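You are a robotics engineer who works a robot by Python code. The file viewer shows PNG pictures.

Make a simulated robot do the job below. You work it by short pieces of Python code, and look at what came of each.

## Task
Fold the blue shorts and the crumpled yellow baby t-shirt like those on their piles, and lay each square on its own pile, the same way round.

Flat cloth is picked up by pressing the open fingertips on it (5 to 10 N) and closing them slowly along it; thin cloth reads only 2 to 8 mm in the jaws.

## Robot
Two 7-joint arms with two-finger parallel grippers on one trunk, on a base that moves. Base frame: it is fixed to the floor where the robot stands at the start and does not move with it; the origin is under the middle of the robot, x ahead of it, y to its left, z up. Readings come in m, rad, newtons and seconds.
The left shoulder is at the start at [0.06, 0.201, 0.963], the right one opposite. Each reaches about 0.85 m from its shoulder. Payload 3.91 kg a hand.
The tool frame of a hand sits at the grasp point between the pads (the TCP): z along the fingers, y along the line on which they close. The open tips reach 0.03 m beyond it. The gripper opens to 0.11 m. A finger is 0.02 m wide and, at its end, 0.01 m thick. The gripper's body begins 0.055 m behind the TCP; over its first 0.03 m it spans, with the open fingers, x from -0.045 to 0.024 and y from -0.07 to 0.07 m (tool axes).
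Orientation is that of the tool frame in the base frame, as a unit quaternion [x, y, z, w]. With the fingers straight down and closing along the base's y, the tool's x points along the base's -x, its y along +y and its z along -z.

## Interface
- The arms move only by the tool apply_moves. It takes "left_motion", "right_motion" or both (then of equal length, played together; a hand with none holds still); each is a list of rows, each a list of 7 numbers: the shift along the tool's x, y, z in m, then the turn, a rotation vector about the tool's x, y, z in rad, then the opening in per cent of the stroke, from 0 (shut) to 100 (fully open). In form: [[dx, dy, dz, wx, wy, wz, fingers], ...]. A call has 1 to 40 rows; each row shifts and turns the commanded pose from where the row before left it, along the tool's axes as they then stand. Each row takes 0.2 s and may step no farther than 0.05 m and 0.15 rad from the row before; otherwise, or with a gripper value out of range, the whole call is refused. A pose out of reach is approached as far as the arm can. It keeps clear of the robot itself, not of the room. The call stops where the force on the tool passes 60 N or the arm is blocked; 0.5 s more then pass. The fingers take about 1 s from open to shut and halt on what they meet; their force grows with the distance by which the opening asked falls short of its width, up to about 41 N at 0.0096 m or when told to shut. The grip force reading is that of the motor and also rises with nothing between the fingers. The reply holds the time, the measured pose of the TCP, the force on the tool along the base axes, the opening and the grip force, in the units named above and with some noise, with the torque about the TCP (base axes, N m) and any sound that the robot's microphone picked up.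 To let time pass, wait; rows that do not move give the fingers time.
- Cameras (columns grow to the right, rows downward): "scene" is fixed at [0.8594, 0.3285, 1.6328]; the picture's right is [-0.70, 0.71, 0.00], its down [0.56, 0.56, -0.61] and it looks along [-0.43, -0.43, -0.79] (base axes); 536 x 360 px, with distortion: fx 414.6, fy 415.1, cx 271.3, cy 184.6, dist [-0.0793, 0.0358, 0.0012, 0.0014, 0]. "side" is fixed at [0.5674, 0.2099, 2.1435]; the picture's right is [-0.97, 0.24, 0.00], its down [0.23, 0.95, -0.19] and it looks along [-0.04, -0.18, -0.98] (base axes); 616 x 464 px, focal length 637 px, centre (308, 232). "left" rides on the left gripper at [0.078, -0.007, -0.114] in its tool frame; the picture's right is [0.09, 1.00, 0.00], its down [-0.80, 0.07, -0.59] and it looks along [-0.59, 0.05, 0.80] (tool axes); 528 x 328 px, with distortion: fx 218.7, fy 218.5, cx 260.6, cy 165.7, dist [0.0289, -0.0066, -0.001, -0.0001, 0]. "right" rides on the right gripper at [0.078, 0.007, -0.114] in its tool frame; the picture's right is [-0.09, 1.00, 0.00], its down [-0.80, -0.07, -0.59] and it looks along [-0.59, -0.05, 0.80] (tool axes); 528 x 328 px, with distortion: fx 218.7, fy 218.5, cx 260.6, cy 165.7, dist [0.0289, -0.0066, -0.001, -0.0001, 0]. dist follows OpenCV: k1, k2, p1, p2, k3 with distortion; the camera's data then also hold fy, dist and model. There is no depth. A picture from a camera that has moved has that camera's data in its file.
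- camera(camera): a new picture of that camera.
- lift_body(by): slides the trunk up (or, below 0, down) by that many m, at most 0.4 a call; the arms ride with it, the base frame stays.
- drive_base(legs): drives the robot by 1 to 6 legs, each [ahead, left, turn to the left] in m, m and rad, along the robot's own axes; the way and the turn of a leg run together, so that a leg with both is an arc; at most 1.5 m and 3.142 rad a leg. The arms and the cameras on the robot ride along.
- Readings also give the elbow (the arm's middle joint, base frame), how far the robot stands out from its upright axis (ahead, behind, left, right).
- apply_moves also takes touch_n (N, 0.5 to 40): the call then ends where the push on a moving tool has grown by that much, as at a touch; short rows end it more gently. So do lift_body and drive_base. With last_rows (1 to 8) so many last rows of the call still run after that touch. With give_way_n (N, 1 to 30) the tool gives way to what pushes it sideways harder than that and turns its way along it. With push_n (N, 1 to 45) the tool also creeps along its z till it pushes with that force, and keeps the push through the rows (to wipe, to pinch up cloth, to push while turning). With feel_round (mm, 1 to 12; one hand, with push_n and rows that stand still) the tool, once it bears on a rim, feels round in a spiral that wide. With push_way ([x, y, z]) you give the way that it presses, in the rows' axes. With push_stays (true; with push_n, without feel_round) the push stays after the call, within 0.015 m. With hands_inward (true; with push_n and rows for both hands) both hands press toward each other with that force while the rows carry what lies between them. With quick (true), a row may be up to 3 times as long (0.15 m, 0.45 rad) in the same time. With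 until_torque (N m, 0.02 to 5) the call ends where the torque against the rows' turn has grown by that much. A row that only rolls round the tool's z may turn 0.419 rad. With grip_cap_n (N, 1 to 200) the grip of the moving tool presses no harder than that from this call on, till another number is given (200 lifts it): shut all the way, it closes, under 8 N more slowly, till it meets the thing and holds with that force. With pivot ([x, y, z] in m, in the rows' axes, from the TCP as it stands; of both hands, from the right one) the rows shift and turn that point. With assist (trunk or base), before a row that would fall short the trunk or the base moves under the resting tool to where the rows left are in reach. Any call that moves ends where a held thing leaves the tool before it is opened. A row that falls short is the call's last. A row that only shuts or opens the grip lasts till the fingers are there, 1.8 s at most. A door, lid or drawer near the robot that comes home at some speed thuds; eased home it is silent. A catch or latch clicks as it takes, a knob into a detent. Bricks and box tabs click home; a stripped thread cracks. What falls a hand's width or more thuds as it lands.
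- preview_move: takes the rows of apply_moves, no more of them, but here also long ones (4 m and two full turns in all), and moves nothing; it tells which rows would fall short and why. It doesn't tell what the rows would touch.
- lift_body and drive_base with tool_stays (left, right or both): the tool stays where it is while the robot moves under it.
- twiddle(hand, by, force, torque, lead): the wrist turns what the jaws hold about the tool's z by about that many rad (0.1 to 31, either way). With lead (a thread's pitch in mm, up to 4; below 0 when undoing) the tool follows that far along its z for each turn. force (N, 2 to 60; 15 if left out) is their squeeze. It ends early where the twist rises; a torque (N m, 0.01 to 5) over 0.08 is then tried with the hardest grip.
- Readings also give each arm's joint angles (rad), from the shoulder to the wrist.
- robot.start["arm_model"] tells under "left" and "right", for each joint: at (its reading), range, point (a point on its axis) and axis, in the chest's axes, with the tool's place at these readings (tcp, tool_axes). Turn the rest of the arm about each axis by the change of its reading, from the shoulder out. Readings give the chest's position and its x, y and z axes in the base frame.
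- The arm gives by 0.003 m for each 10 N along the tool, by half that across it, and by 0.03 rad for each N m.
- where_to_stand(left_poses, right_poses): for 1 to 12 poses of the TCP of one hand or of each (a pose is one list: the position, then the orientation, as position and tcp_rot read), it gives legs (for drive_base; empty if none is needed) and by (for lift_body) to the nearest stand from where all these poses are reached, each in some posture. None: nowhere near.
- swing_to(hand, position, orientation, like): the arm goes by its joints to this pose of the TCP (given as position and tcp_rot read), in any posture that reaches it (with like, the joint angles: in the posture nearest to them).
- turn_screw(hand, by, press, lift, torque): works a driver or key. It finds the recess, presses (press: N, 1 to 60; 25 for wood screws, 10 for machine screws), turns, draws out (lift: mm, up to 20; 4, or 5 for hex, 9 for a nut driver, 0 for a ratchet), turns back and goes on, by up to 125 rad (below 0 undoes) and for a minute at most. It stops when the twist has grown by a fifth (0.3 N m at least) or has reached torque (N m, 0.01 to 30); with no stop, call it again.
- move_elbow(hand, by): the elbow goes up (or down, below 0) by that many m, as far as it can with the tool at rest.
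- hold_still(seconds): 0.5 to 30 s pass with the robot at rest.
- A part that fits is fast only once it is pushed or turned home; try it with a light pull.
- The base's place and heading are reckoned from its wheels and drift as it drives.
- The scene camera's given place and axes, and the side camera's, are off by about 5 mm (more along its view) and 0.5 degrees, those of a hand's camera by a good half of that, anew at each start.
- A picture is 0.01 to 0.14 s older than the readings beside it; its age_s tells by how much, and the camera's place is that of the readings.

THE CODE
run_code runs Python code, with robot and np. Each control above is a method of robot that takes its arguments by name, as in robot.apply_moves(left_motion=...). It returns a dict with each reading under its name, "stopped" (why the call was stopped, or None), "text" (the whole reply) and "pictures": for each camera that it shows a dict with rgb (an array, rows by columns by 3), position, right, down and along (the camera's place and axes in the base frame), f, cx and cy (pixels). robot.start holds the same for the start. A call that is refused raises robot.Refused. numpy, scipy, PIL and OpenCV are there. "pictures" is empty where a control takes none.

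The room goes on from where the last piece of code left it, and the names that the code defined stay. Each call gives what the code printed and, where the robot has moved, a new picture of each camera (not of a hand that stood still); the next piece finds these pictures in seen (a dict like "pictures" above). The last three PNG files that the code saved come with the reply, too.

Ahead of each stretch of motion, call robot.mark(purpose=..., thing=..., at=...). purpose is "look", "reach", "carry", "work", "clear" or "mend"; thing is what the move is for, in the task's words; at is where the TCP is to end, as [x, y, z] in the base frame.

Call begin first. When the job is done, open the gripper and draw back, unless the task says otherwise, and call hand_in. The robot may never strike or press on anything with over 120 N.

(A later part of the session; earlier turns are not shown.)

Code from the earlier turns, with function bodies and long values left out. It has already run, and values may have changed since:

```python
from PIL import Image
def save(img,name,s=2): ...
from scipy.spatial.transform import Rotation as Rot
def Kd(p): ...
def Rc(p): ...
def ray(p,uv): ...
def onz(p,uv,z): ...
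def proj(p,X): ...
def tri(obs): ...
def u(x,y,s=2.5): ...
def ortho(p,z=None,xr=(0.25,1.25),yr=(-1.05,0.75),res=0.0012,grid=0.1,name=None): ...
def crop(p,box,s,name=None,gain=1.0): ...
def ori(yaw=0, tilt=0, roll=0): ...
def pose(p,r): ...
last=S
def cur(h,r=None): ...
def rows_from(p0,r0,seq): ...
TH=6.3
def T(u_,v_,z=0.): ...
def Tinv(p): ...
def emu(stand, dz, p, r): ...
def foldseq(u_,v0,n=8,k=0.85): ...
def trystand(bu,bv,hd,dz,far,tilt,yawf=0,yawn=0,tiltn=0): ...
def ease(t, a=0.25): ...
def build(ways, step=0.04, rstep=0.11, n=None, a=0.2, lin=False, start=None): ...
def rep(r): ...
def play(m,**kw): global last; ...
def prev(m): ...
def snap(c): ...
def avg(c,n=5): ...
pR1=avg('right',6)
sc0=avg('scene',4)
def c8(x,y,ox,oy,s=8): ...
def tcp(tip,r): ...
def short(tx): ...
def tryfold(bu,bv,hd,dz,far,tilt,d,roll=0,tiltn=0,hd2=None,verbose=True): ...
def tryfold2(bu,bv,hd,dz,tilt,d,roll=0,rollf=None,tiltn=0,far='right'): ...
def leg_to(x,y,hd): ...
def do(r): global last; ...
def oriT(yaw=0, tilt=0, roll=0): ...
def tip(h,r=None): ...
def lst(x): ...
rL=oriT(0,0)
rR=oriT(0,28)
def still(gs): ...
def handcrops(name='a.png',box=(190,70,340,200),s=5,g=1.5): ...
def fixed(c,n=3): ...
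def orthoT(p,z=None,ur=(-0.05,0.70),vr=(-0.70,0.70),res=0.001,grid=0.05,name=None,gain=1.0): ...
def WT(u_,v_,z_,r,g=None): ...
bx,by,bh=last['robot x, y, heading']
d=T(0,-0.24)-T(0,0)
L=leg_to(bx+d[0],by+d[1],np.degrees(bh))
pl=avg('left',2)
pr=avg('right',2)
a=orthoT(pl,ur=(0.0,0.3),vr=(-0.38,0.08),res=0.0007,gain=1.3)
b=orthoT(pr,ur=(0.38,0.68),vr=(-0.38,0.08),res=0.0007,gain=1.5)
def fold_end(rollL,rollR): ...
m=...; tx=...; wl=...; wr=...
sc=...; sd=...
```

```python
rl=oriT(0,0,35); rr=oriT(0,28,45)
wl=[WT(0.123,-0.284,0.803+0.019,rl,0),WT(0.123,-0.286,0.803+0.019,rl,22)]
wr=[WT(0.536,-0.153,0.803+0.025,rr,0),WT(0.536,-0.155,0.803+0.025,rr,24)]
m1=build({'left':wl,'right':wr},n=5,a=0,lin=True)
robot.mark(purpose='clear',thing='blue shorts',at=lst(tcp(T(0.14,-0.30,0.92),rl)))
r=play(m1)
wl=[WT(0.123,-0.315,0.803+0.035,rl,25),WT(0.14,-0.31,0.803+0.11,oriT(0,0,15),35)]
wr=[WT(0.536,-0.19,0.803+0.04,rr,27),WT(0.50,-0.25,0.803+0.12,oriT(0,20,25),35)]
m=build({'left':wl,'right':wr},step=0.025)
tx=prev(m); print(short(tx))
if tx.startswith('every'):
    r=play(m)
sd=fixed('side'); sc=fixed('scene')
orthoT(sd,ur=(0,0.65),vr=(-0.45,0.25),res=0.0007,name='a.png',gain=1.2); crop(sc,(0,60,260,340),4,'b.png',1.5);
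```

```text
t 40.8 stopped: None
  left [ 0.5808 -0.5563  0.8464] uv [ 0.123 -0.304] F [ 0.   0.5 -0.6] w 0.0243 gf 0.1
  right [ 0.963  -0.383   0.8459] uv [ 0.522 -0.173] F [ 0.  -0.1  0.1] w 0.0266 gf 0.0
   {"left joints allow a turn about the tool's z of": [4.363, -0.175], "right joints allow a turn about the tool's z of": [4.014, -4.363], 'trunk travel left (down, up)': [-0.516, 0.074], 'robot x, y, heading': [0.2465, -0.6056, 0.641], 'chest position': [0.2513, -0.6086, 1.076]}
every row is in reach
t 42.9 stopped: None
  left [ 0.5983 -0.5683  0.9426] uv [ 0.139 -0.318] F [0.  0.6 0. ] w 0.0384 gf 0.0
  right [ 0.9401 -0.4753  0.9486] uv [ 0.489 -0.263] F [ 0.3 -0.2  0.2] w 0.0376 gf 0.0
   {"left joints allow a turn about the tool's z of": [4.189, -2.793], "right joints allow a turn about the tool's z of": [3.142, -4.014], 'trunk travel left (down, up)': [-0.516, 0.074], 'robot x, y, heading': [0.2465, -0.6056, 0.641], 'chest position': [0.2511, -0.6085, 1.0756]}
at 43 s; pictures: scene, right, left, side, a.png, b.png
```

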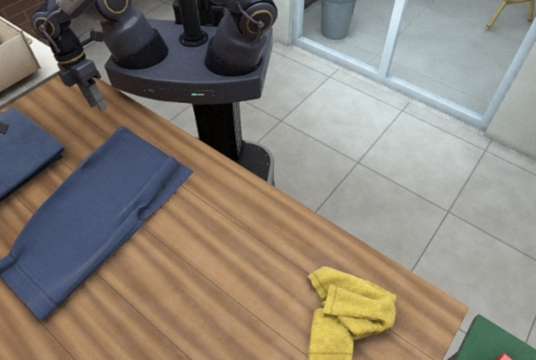

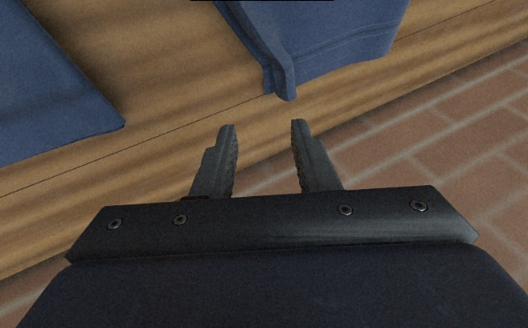

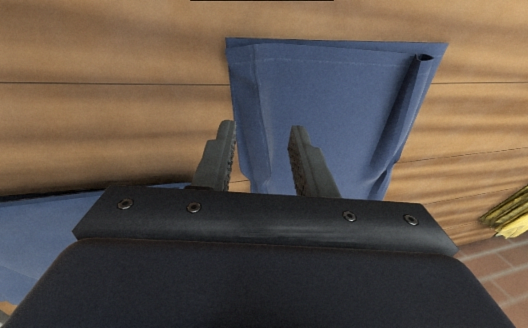

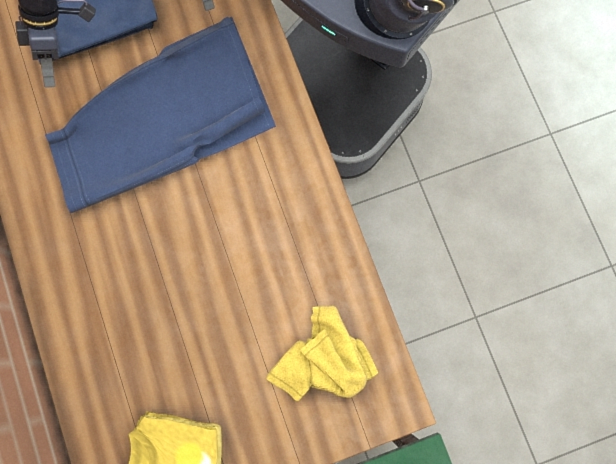

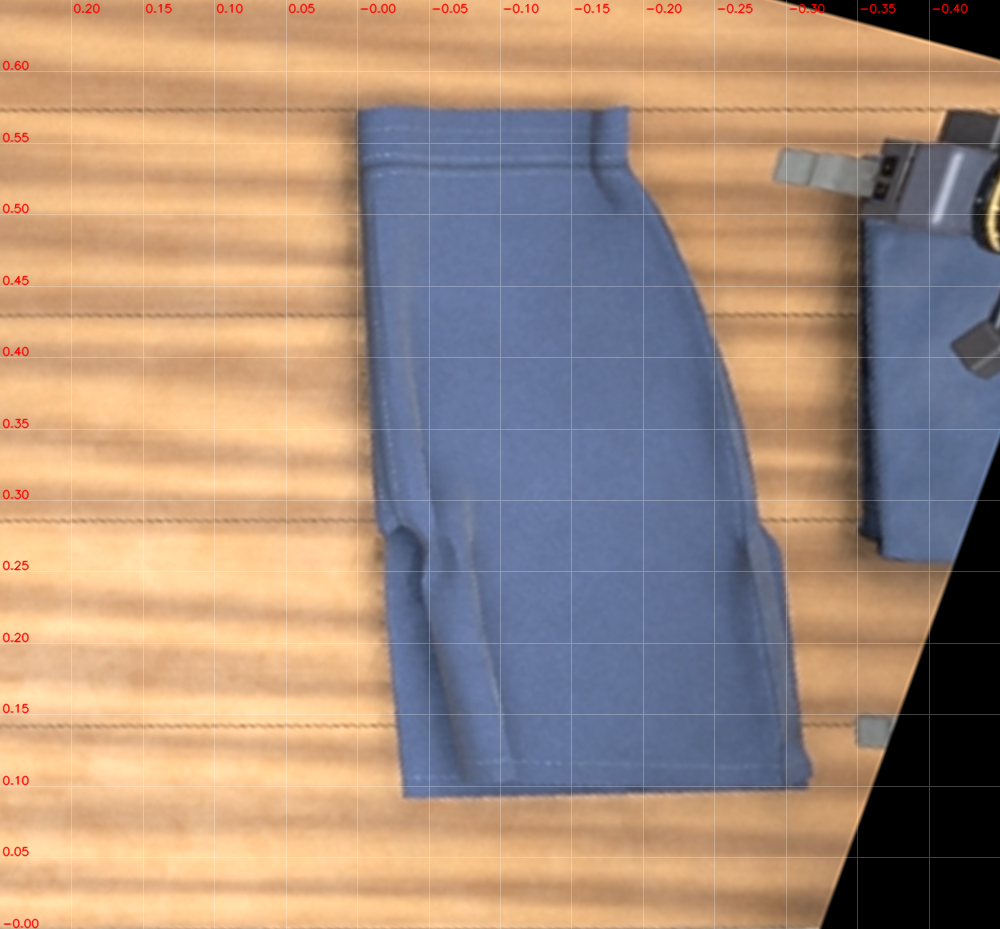

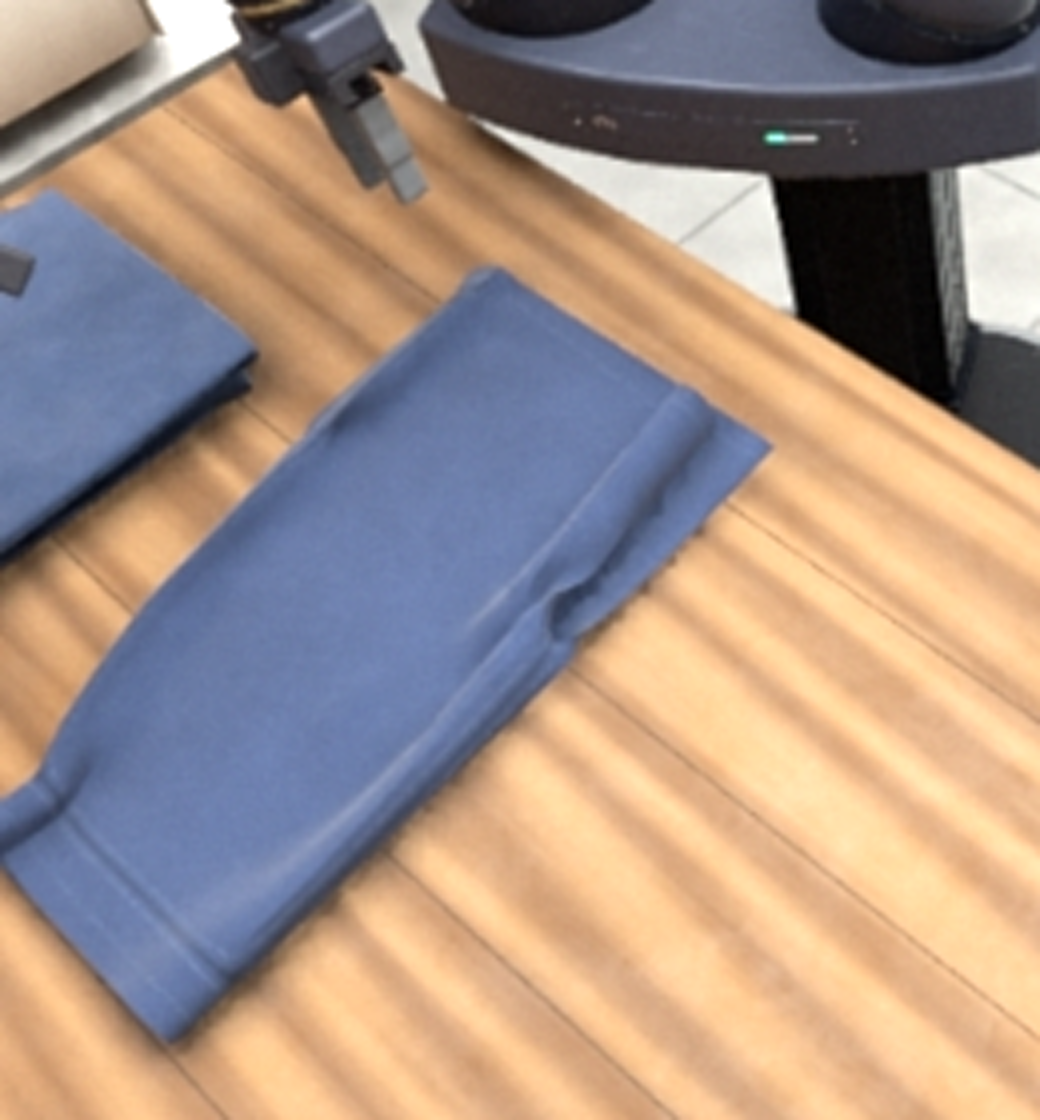

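```python
pl=avg('left',4); pr=avg('right',4)
crop(pl,(180,20,480,200),5,'a.png',1.4)
a=crop(sc0,(0,0,90,110),8,None,1.0); b=crop(pR1,(0,50,250,250),4,None,1.0)
c=np.zeros((880,720+1000,3),np.uint8); c[:,:720]=a; c[:800,720:]=b; Image.fromarray(c).save('b.png')
a=orthoT(pl,ur=(0.05,0.40),vr=(-0.70,0.05),res=0.0006,gain=1.3,z=0.806); b=orthoT(pr,ur=(0.40,0.65),vr=(-0.70,0.05),res=0.0006,gain=1.5,z=0.822)
Image.fromarray(np.vstack([b,a])).save('c.png')
```

```text
at 43 s; pictures: a.png, b.png, c.png
```

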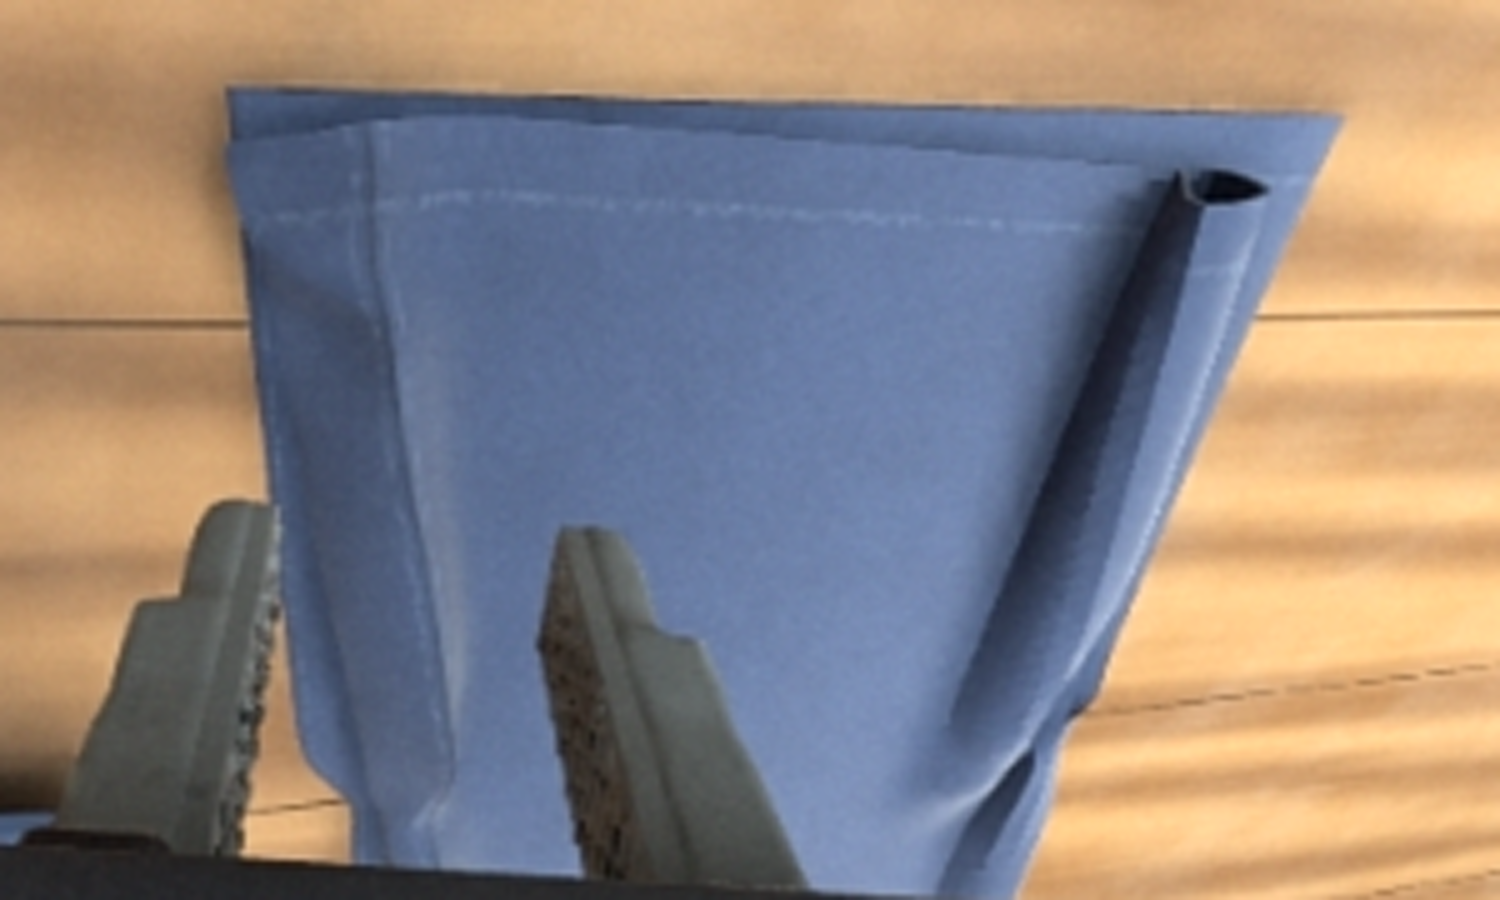

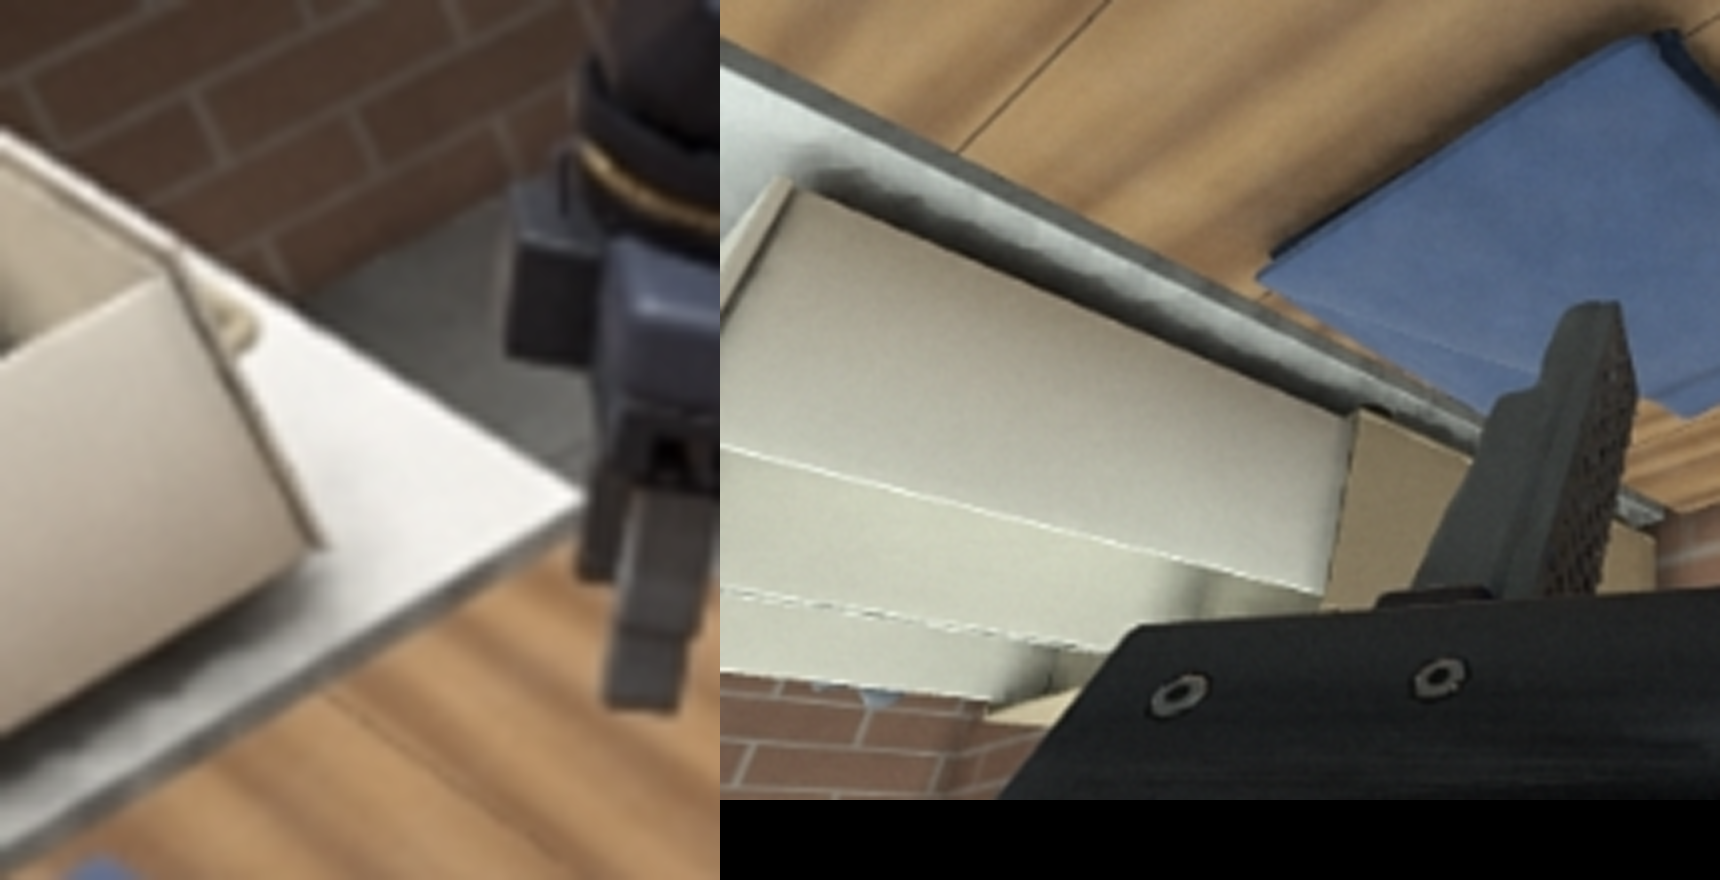

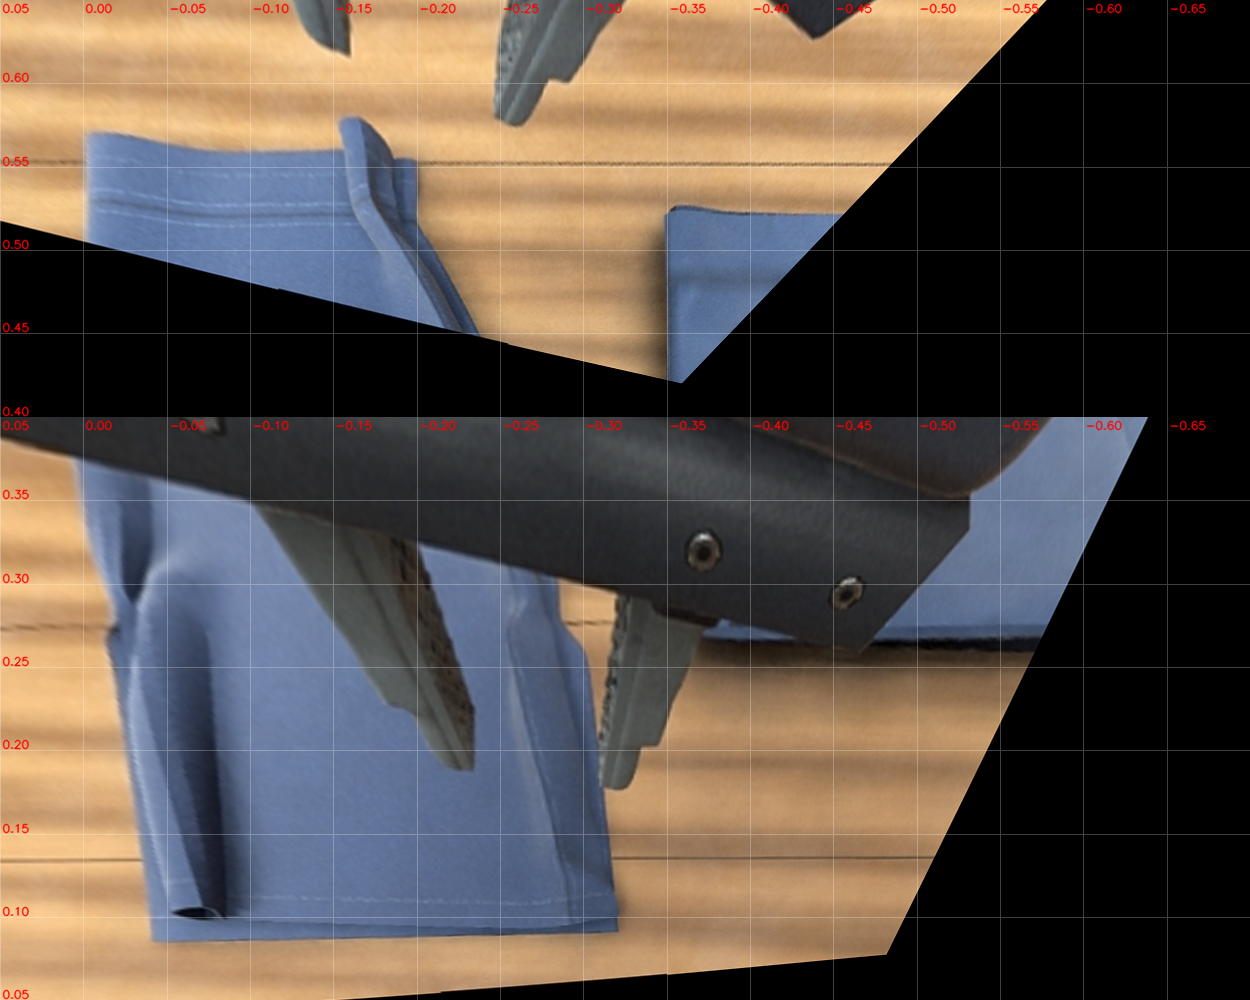

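```python
X,e=tri([(sc0,c8(325,548,0,0)),(pR1,c8(70,180,0,50,4))]); print('carton foot',Tinv(X).round(3),X[2].round(3),e)
for z in (0.9,0.93,0.96,1.0):
    print(z,Tinv(onz(sc0,c8(170,272,0,0),z)).round(3),Tinv(onz(pR1,c8(0,447,0,50,4),z)).round(3),Tinv(onz(pR1,c8(605,595,0,50,4),z)).round(3))
X,e=tri([(sc0,c8(585,497,0,0)),(sc0,c8(585,497,0,0))]) if False else (None,None)
for z in (0.81,0.82,0.83): print('white edge',z,Tinv(onz(sc0,c8(585,497,0,0),z)).round(3),Tinv(onz(pR1,c8(0,62,0,50,4),z)).round(3))
sdF=sd
# heights along the folded shorts' edges
for nm,a_,b_ in [('pleat top',(pl,c8(1225,188,180,20,5)),None)]: pass
orthoT(sd,ur=(0.2,0.4),vr=(-0.33,0.05),res=0.0003,grid=0.02,name='a.png',gain=1.3,z=0.808);
```

```text
carton foot [ 0.097 -0.745] 0.814 [array([-0.1, -0.1]), array([ 0.2, -0.2])]
0.9 [ 0.076 -0.828] [ 0.131 -0.888] [ 0.482 -0.891]
0.93 [ 0.093 -0.772] [ 0.122 -0.802] [ 0.43  -0.804]
0.96 [ 0.11  -0.716] [ 0.114 -0.715] [ 0.379 -0.717]
1.0 [ 0.133 -0.641] [ 0.103 -0.6  ] [ 0.31  -0.601]
white edge 0.81 [ 0.007 -0.69 ] [ 0.061 -0.686]
white edge 0.82 [ 0.013 -0.675] [ 0.061 -0.671]
white edge 0.83 [ 0.019 -0.66 ] [ 0.061 -0.656]
at 43 s; pictures: a.png
```

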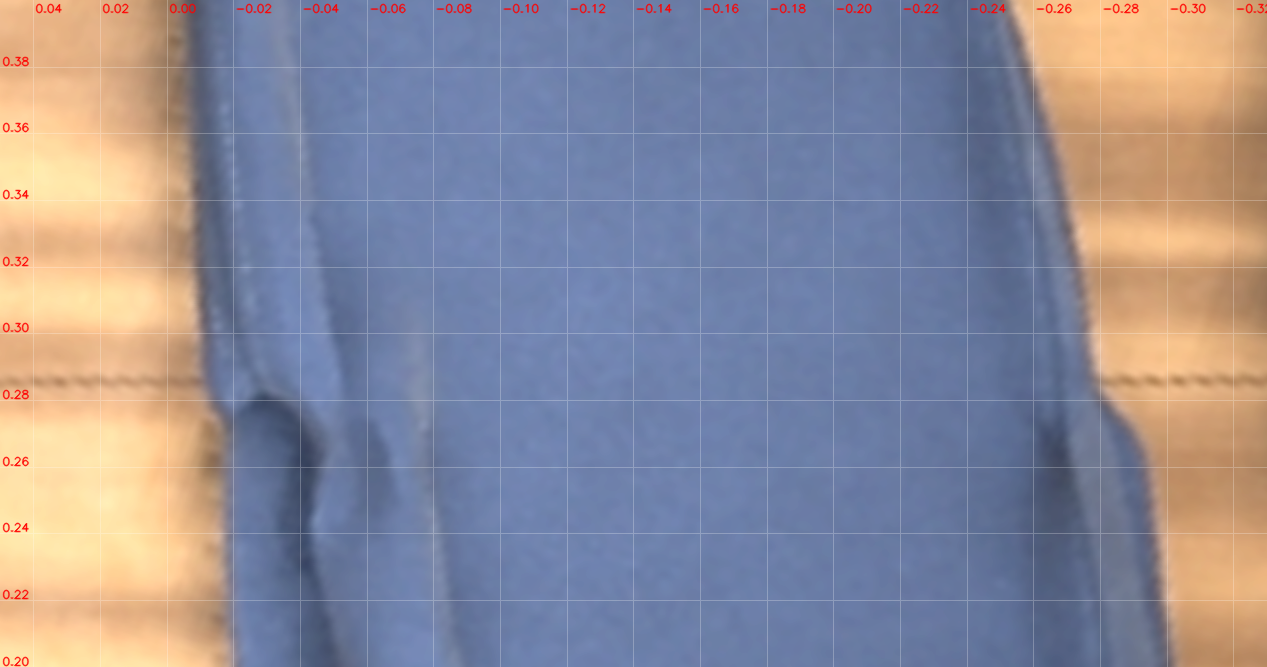

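```python
rl=oriT(0,0,-4.3); rr=oriT(0,0,4.3)
wl=[WT(0.20,-0.14,0.93,oriT(0,0,5),43),WT(0.291,-0.028,0.85,rl,43)]
wr=[WT(0.42,-0.275,0.92,oriT(0,12,15),43),WT(0.291,-0.269,0.85,rr,43)]
m=build({'left':wl,'right':wr},step=0.035)
tx=prev(m); print(len(m['left_motion']),short(tx))
if tx.startswith('every'):
    robot.mark(purpose='reach',thing='blue shorts',at=lst(wl[-1][0]))
    r=play(m)
    pl=avg('left',3); pr=avg('right',3)
    a=orthoT(pl,ur=(0.2,0.4),vr=(-0.14,0.06),res=0.0003,grid=0.02,gain=1.4,z=0.804); b=orthoT(pr,ur=(0.2,0.4),vr=(-0.37,-0.17),res=0.0003,grid=0.02,gain=1.4,z=0.803)
    Image.fromarray(np.hstack([a,b])).save('a.png')
```

```text
13 every row is in reach
t 45.9 stopped: None
  left [ 0.7159 -0.2609  0.8783] uv [ 0.29  -0.025] F [-0.3  0.3  0. ] w 0.0464 gf 0.1
  right [ 0.7437 -0.5051  0.8804] uv [ 0.291 -0.271] F [ 0.  -0.1  0.1] w 0.046 gf 0.1
   {"left joints allow a turn about the tool's z of": [3.316, -3.491], "right joints allow a turn about the tool's z of": [3.491, -4.363], 'trunk travel left (down, up)': [-0.516, 0.074], 'robot x, y, heading': [0.2465, -0.6056, 0.641], 'chest position': [0.251, -0.6073, 1.076]}
at 46 s; pictures: scene, right, left, side, a.png
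```

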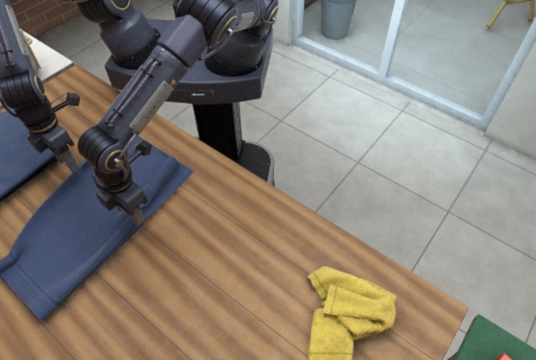

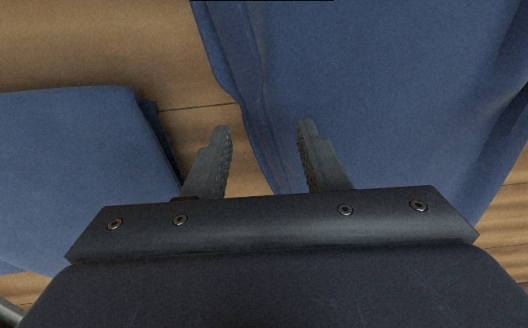

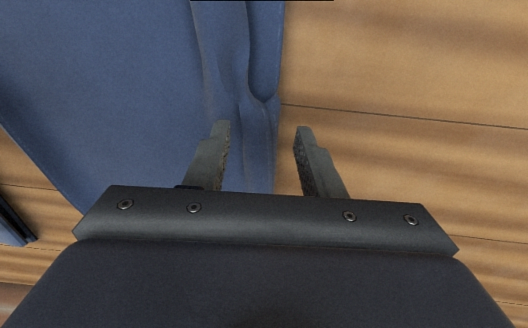

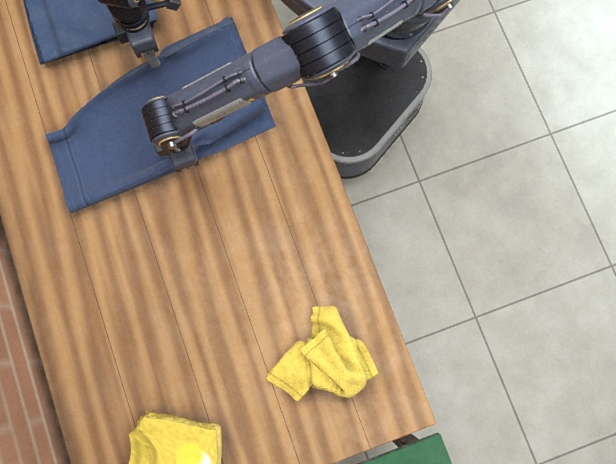

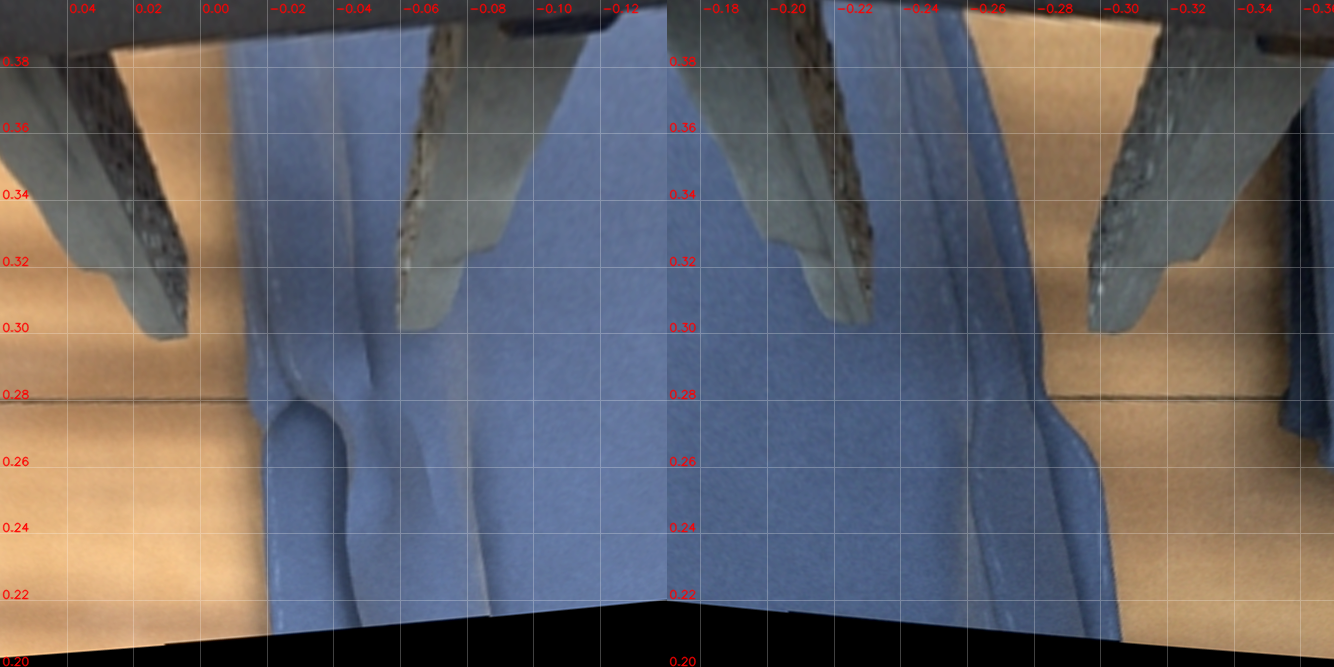

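```python
wl=[WT(0.293,-0.029,0.811,rl,43)]; wr=[WT(0.293,-0.267,0.810,rr,43)]
robot.mark(purpose='reach',thing='blue shorts',at=lst(wl[-1][0]-[0,0,0.006]))
r=play(build({'left':wl,'right':wr},step=0.02))
r=play({'left_motion':still([43]*5),'right_motion':still([43]*5)},push_n=7)
print(tip('left'),tip('right'))
handcrops(box=(180,60,350,200),s=4.5);
```

```text
t 46.9 stopped: None
  left [ 0.7192 -0.2627  0.8412] uv [ 0.293 -0.027] F [0.  0.2 0.3] w 0.0464 gf 0.0
  right [ 0.7451 -0.5035  0.8393] uv [ 0.292 -0.269] F [0.2 0.  0.1] w 0.046 gf 0.1
   {"left joints allow a turn about the tool's z of": [3.316, -3.491], "right joints allow a turn about the tool's z of": [3.491, -4.363], 'trunk travel left (down, up)': [-0.516, 0.074], 'robot x, y, heading': [0.2465, -0.6056, 0.641], 'chest position': [0.2511, -0.6072, 1.0761]}
t 48.1 stopped: None
  left [ 0.7193 -0.2634  0.8331] uv [ 0.293 -0.028] F [-1.4  1.   6.4] w 0.0464 gf 0.0
  right [ 0.7452 -0.5027  0.8331] uv [ 0.293 -0.268] F [ 0.8 -1.4  6.1] w 0.0456 gf 0.0
   {"left joints allow a turn about the tool's z of": [3.316, -3.491], "right joints allow a turn about the tool's z of": [3.491, -4.363], 'trunk travel left (down, up)': [-0.516, 0.074], 'robot x, y, heading': [0.2465, -0.6056, 0.641], 'chest position': [0.2503, -0.6076, 1.0763]}
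[ 0.71955179 -0.26566663  0.80318681] [ 0.74507919 -0.50042514  0.80318662]
at 48 s; pictures: scene, right, left, side, a.png
```

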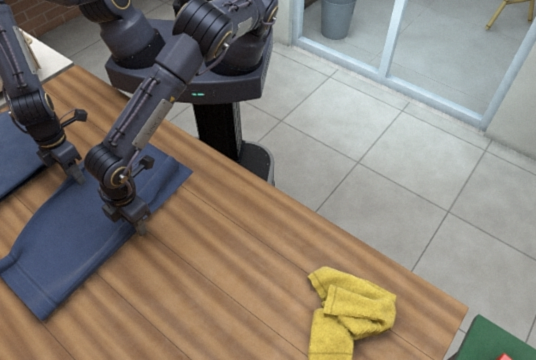

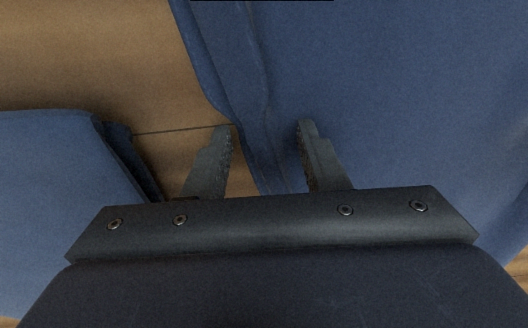

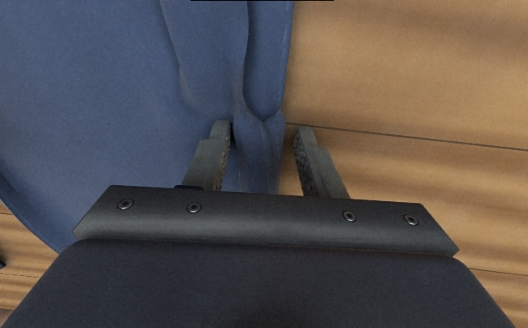

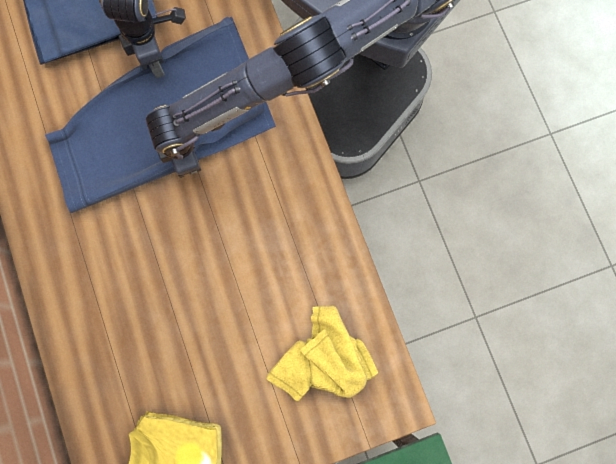

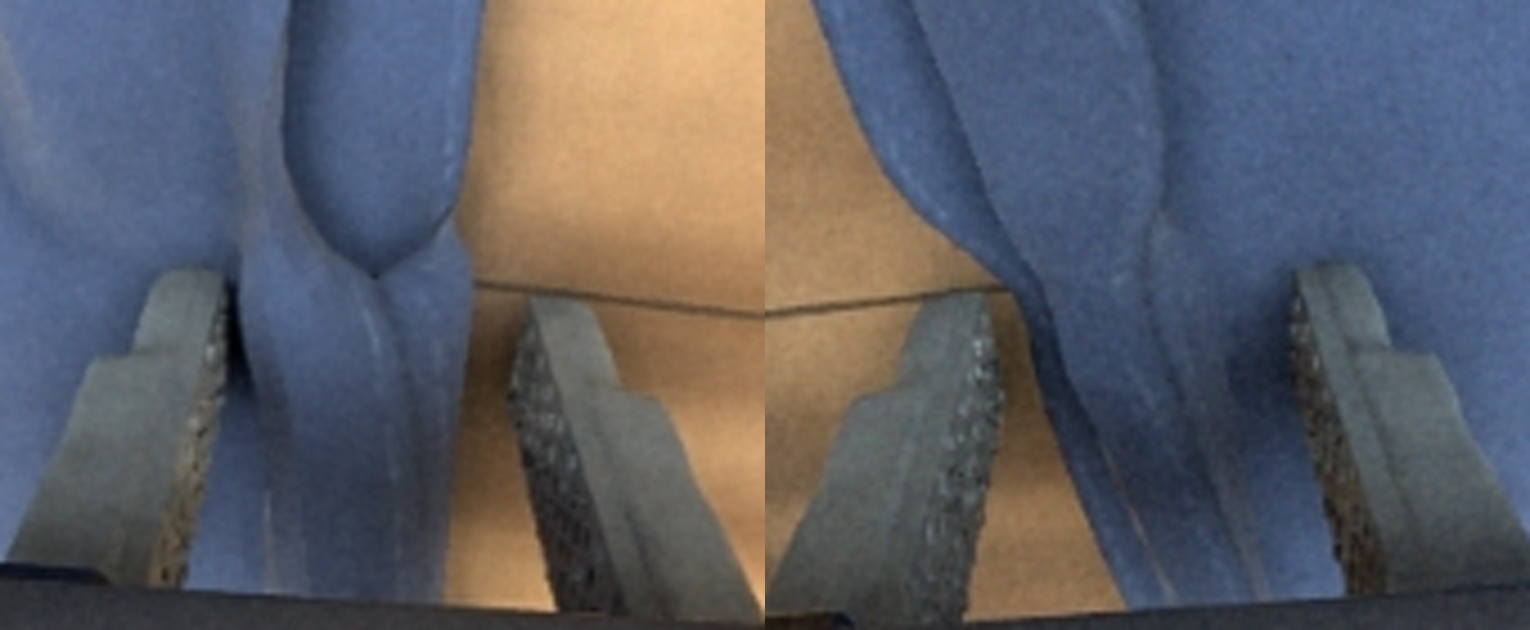

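```python
Rt=Rot.from_euler('z',-TH,degrees=True)
def cop(h):
    F=Rt.apply(last[h+'_ft_force']); M=Rt.apply(last[h+'_moment'])
    # contact at 0.03 below the TCP: Mu = v*Fz + 0.03*Fv
    return F.round(1),M.round(3),round((M[0]-0.03*F[1])/F[2],4)
print(cop('left'),cop('right'))
```

```text
(array([-1.3,  1.1,  6.4]), array([-0.036,  0.034,  0.01 ]), np.float64(-0.0111)) (array([ 0.6, -1.5,  6.1]), array([ 0.116, -0.043, -0.02 ]), np.float64(0.0263))
at 48 s; pictures: none, as the robot has not moved
```

```python
def sweep_rows(h,sgn,g0,dh,gaps,gmin=0.011,rmax=12,yaw=0,tilt=0):
    # sgn=+1: the inner finger is on the left (+v) side
    p0,r0=cur(h); t0=tip(h); ey=r0.apply([0,1,0])*sgn
    piv=t0+ey*(g0/2+0.004)
    ro0=np.arcsin(ey[2]); ax=np.cross(ey,[0,0,1.]); ax/=np.linalg.norm(ax)
    seq=[]
    for g in gaps:
        ge=max(g,gmin); ro=min(np.arcsin(min(1,dh/(ge+0.008))),np.radians(rmax))
        dR=Rot.from_rotvec(ax*(ro-ro0)); r_=dR*r0
        t_=piv-dR.apply(ey)*(ge/2+0.004)
        seq.append((tcp(t_,r_),r_,g/0.11*100))
    return rows_from(p0,r0,seq)
gaps=[0.0473,0.0473,0.0425,0.038,0.0335,0.029,0.0245,0.020,0.0155,0.011,0.005,0,0,0]
m={'left_motion':sweep_rows('left',-1,0.0473,0.0042,gaps,rmax=9),'right_motion':sweep_rows('right',1,0.0473,0.0049,gaps,rmax=12)}
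robot.mark(purpose='work',thing='blue shorts',at=lst(T(0.293,-0.047,0.833)))
r=play(m,push_n=7)
print(tip('left'),tip('right'),cop('left'),cop('right'))
handcrops(box=(180,60,350,200),s=4.5);
```

```text
t 56.1 stopped: None
  left [ 0.7215 -0.2784  0.8339] uv [ 0.294 -0.043] F [-0.6  1.7  6.7] w 0.008 gf 8.2
  right [ 0.7445 -0.4887  0.8344] uv [ 0.293 -0.254] F [-0.3 -2.4  6.4] w 0.0087 gf 17.4
   {"left joints allow a turn about the tool's z of": [3.316, -3.491], "right joints allow a turn about the tool's z of": [3.491, -4.363], 'trunk travel left (down, up)': [-0.516, 0.074], 'robot x, y, heading': [0.2465, -0.6056, 0.641], 'chest position': [0.2503, -0.6077, 1.0761]}
[ 0.72212656 -0.28297898  0.80425813] [ 0.74391549 -0.48257554  0.80503762] (array([-0.4,  1.8,  6.7]), array([ 0.014, -0.052,  0.   ]), np.float64(-0.0057)) (array([-0.6, -2.4,  6.4]), array([ 0.077, -0.029, -0.02 ]), np.float64(0.0231))
at 56 s; pictures: scene, right, left, side, a.png
```

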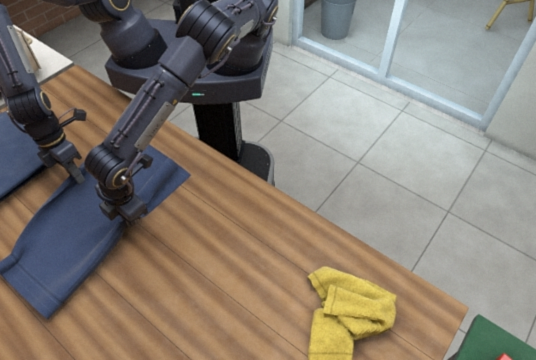

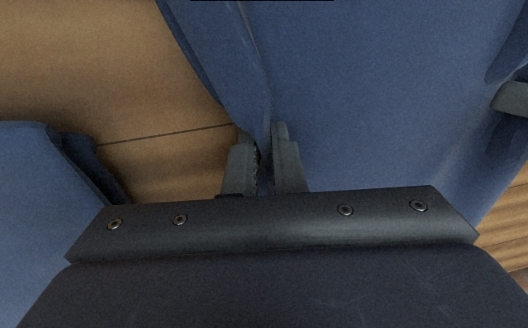

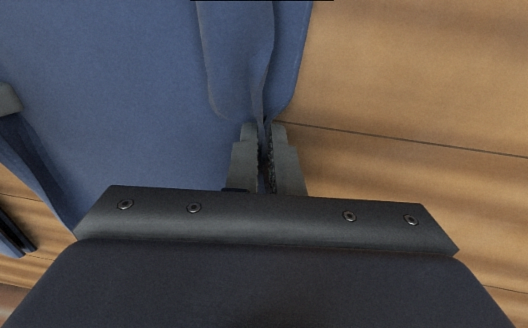

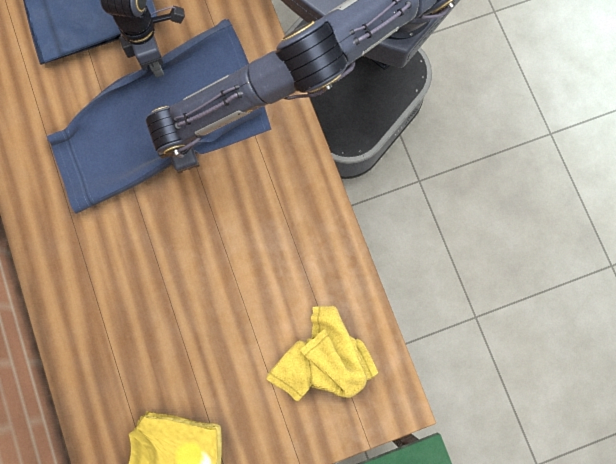

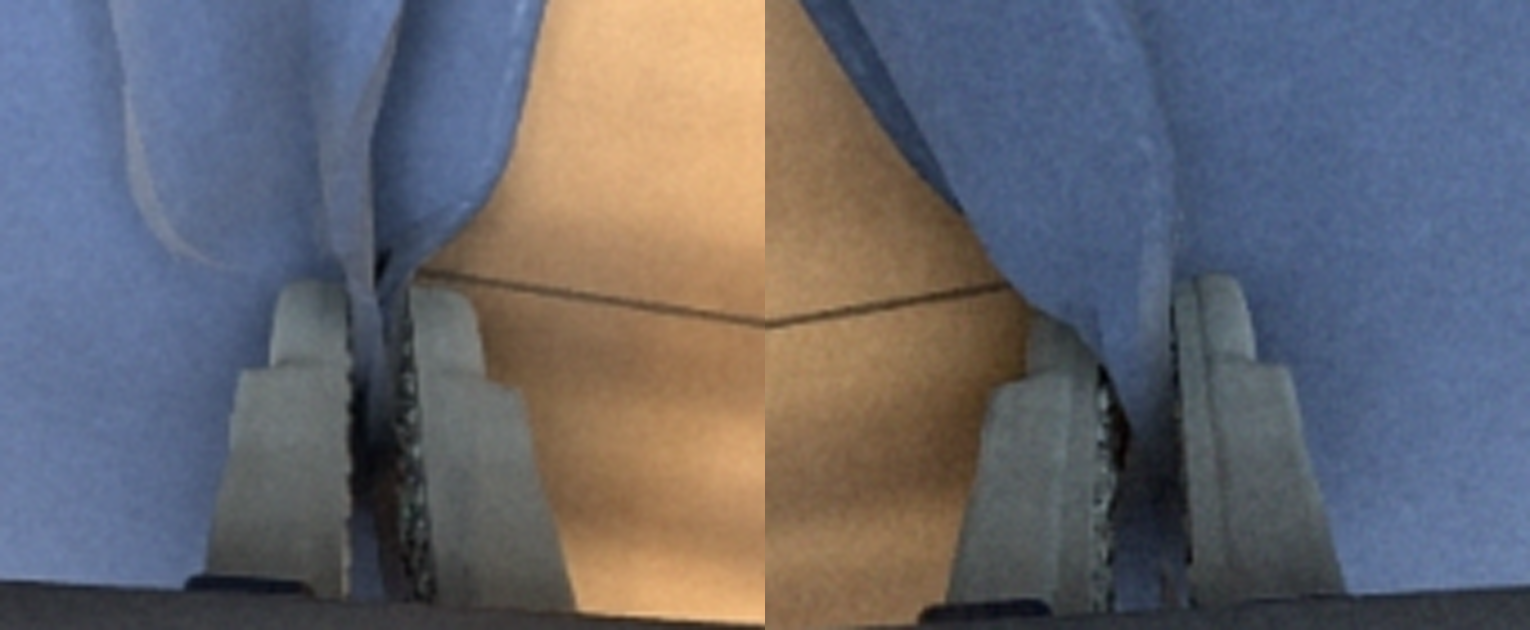

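```python
print(Tinv(tip('left')),Tinv(tip('right')))
wl=[WT(0.294,-0.047,0.925,oriT(0,0,-6),0)]; wr=[WT(0.294,-0.249,0.925,oriT(0,0,6),0)]
robot.mark(purpose='work',thing='blue shorts',at=lst(wl[-1][0]))
r=play(build({'left':wl,'right':wr},step=0.02))
handcrops(box=(130,0,400,200),s=3);
crop(fixed('scene'),(0,60,260,340),4,'b.png',1.5);
```

```text
[ 0.2936885 -0.0474935] [ 0.29344325 -0.24827568]
t 58.9 stopped: None
  left [ 0.722  -0.2804  0.9517] uv [ 0.294 -0.045] F [ 0.2 -0.9 -1. ] w 0.0038 gf 40.5
  right [ 0.7446 -0.4864  0.9518] uv [ 0.294 -0.252] F [-0.4  0.9 -1.1] w 0.0087 gf 17.0
   {"left joints allow a turn about the tool's z of": [3.316, -3.491], "right joints allow a turn about the tool's z of": [3.316, -4.363], 'trunk travel left (down, up)': [-0.516, 0.074], 'robot x, y, heading': [0.2465, -0.6056, 0.641], 'chest position': [0.251, -0.6074, 1.076]}
at 59 s; pictures: scene, right, left, side, a.png, b.png
```

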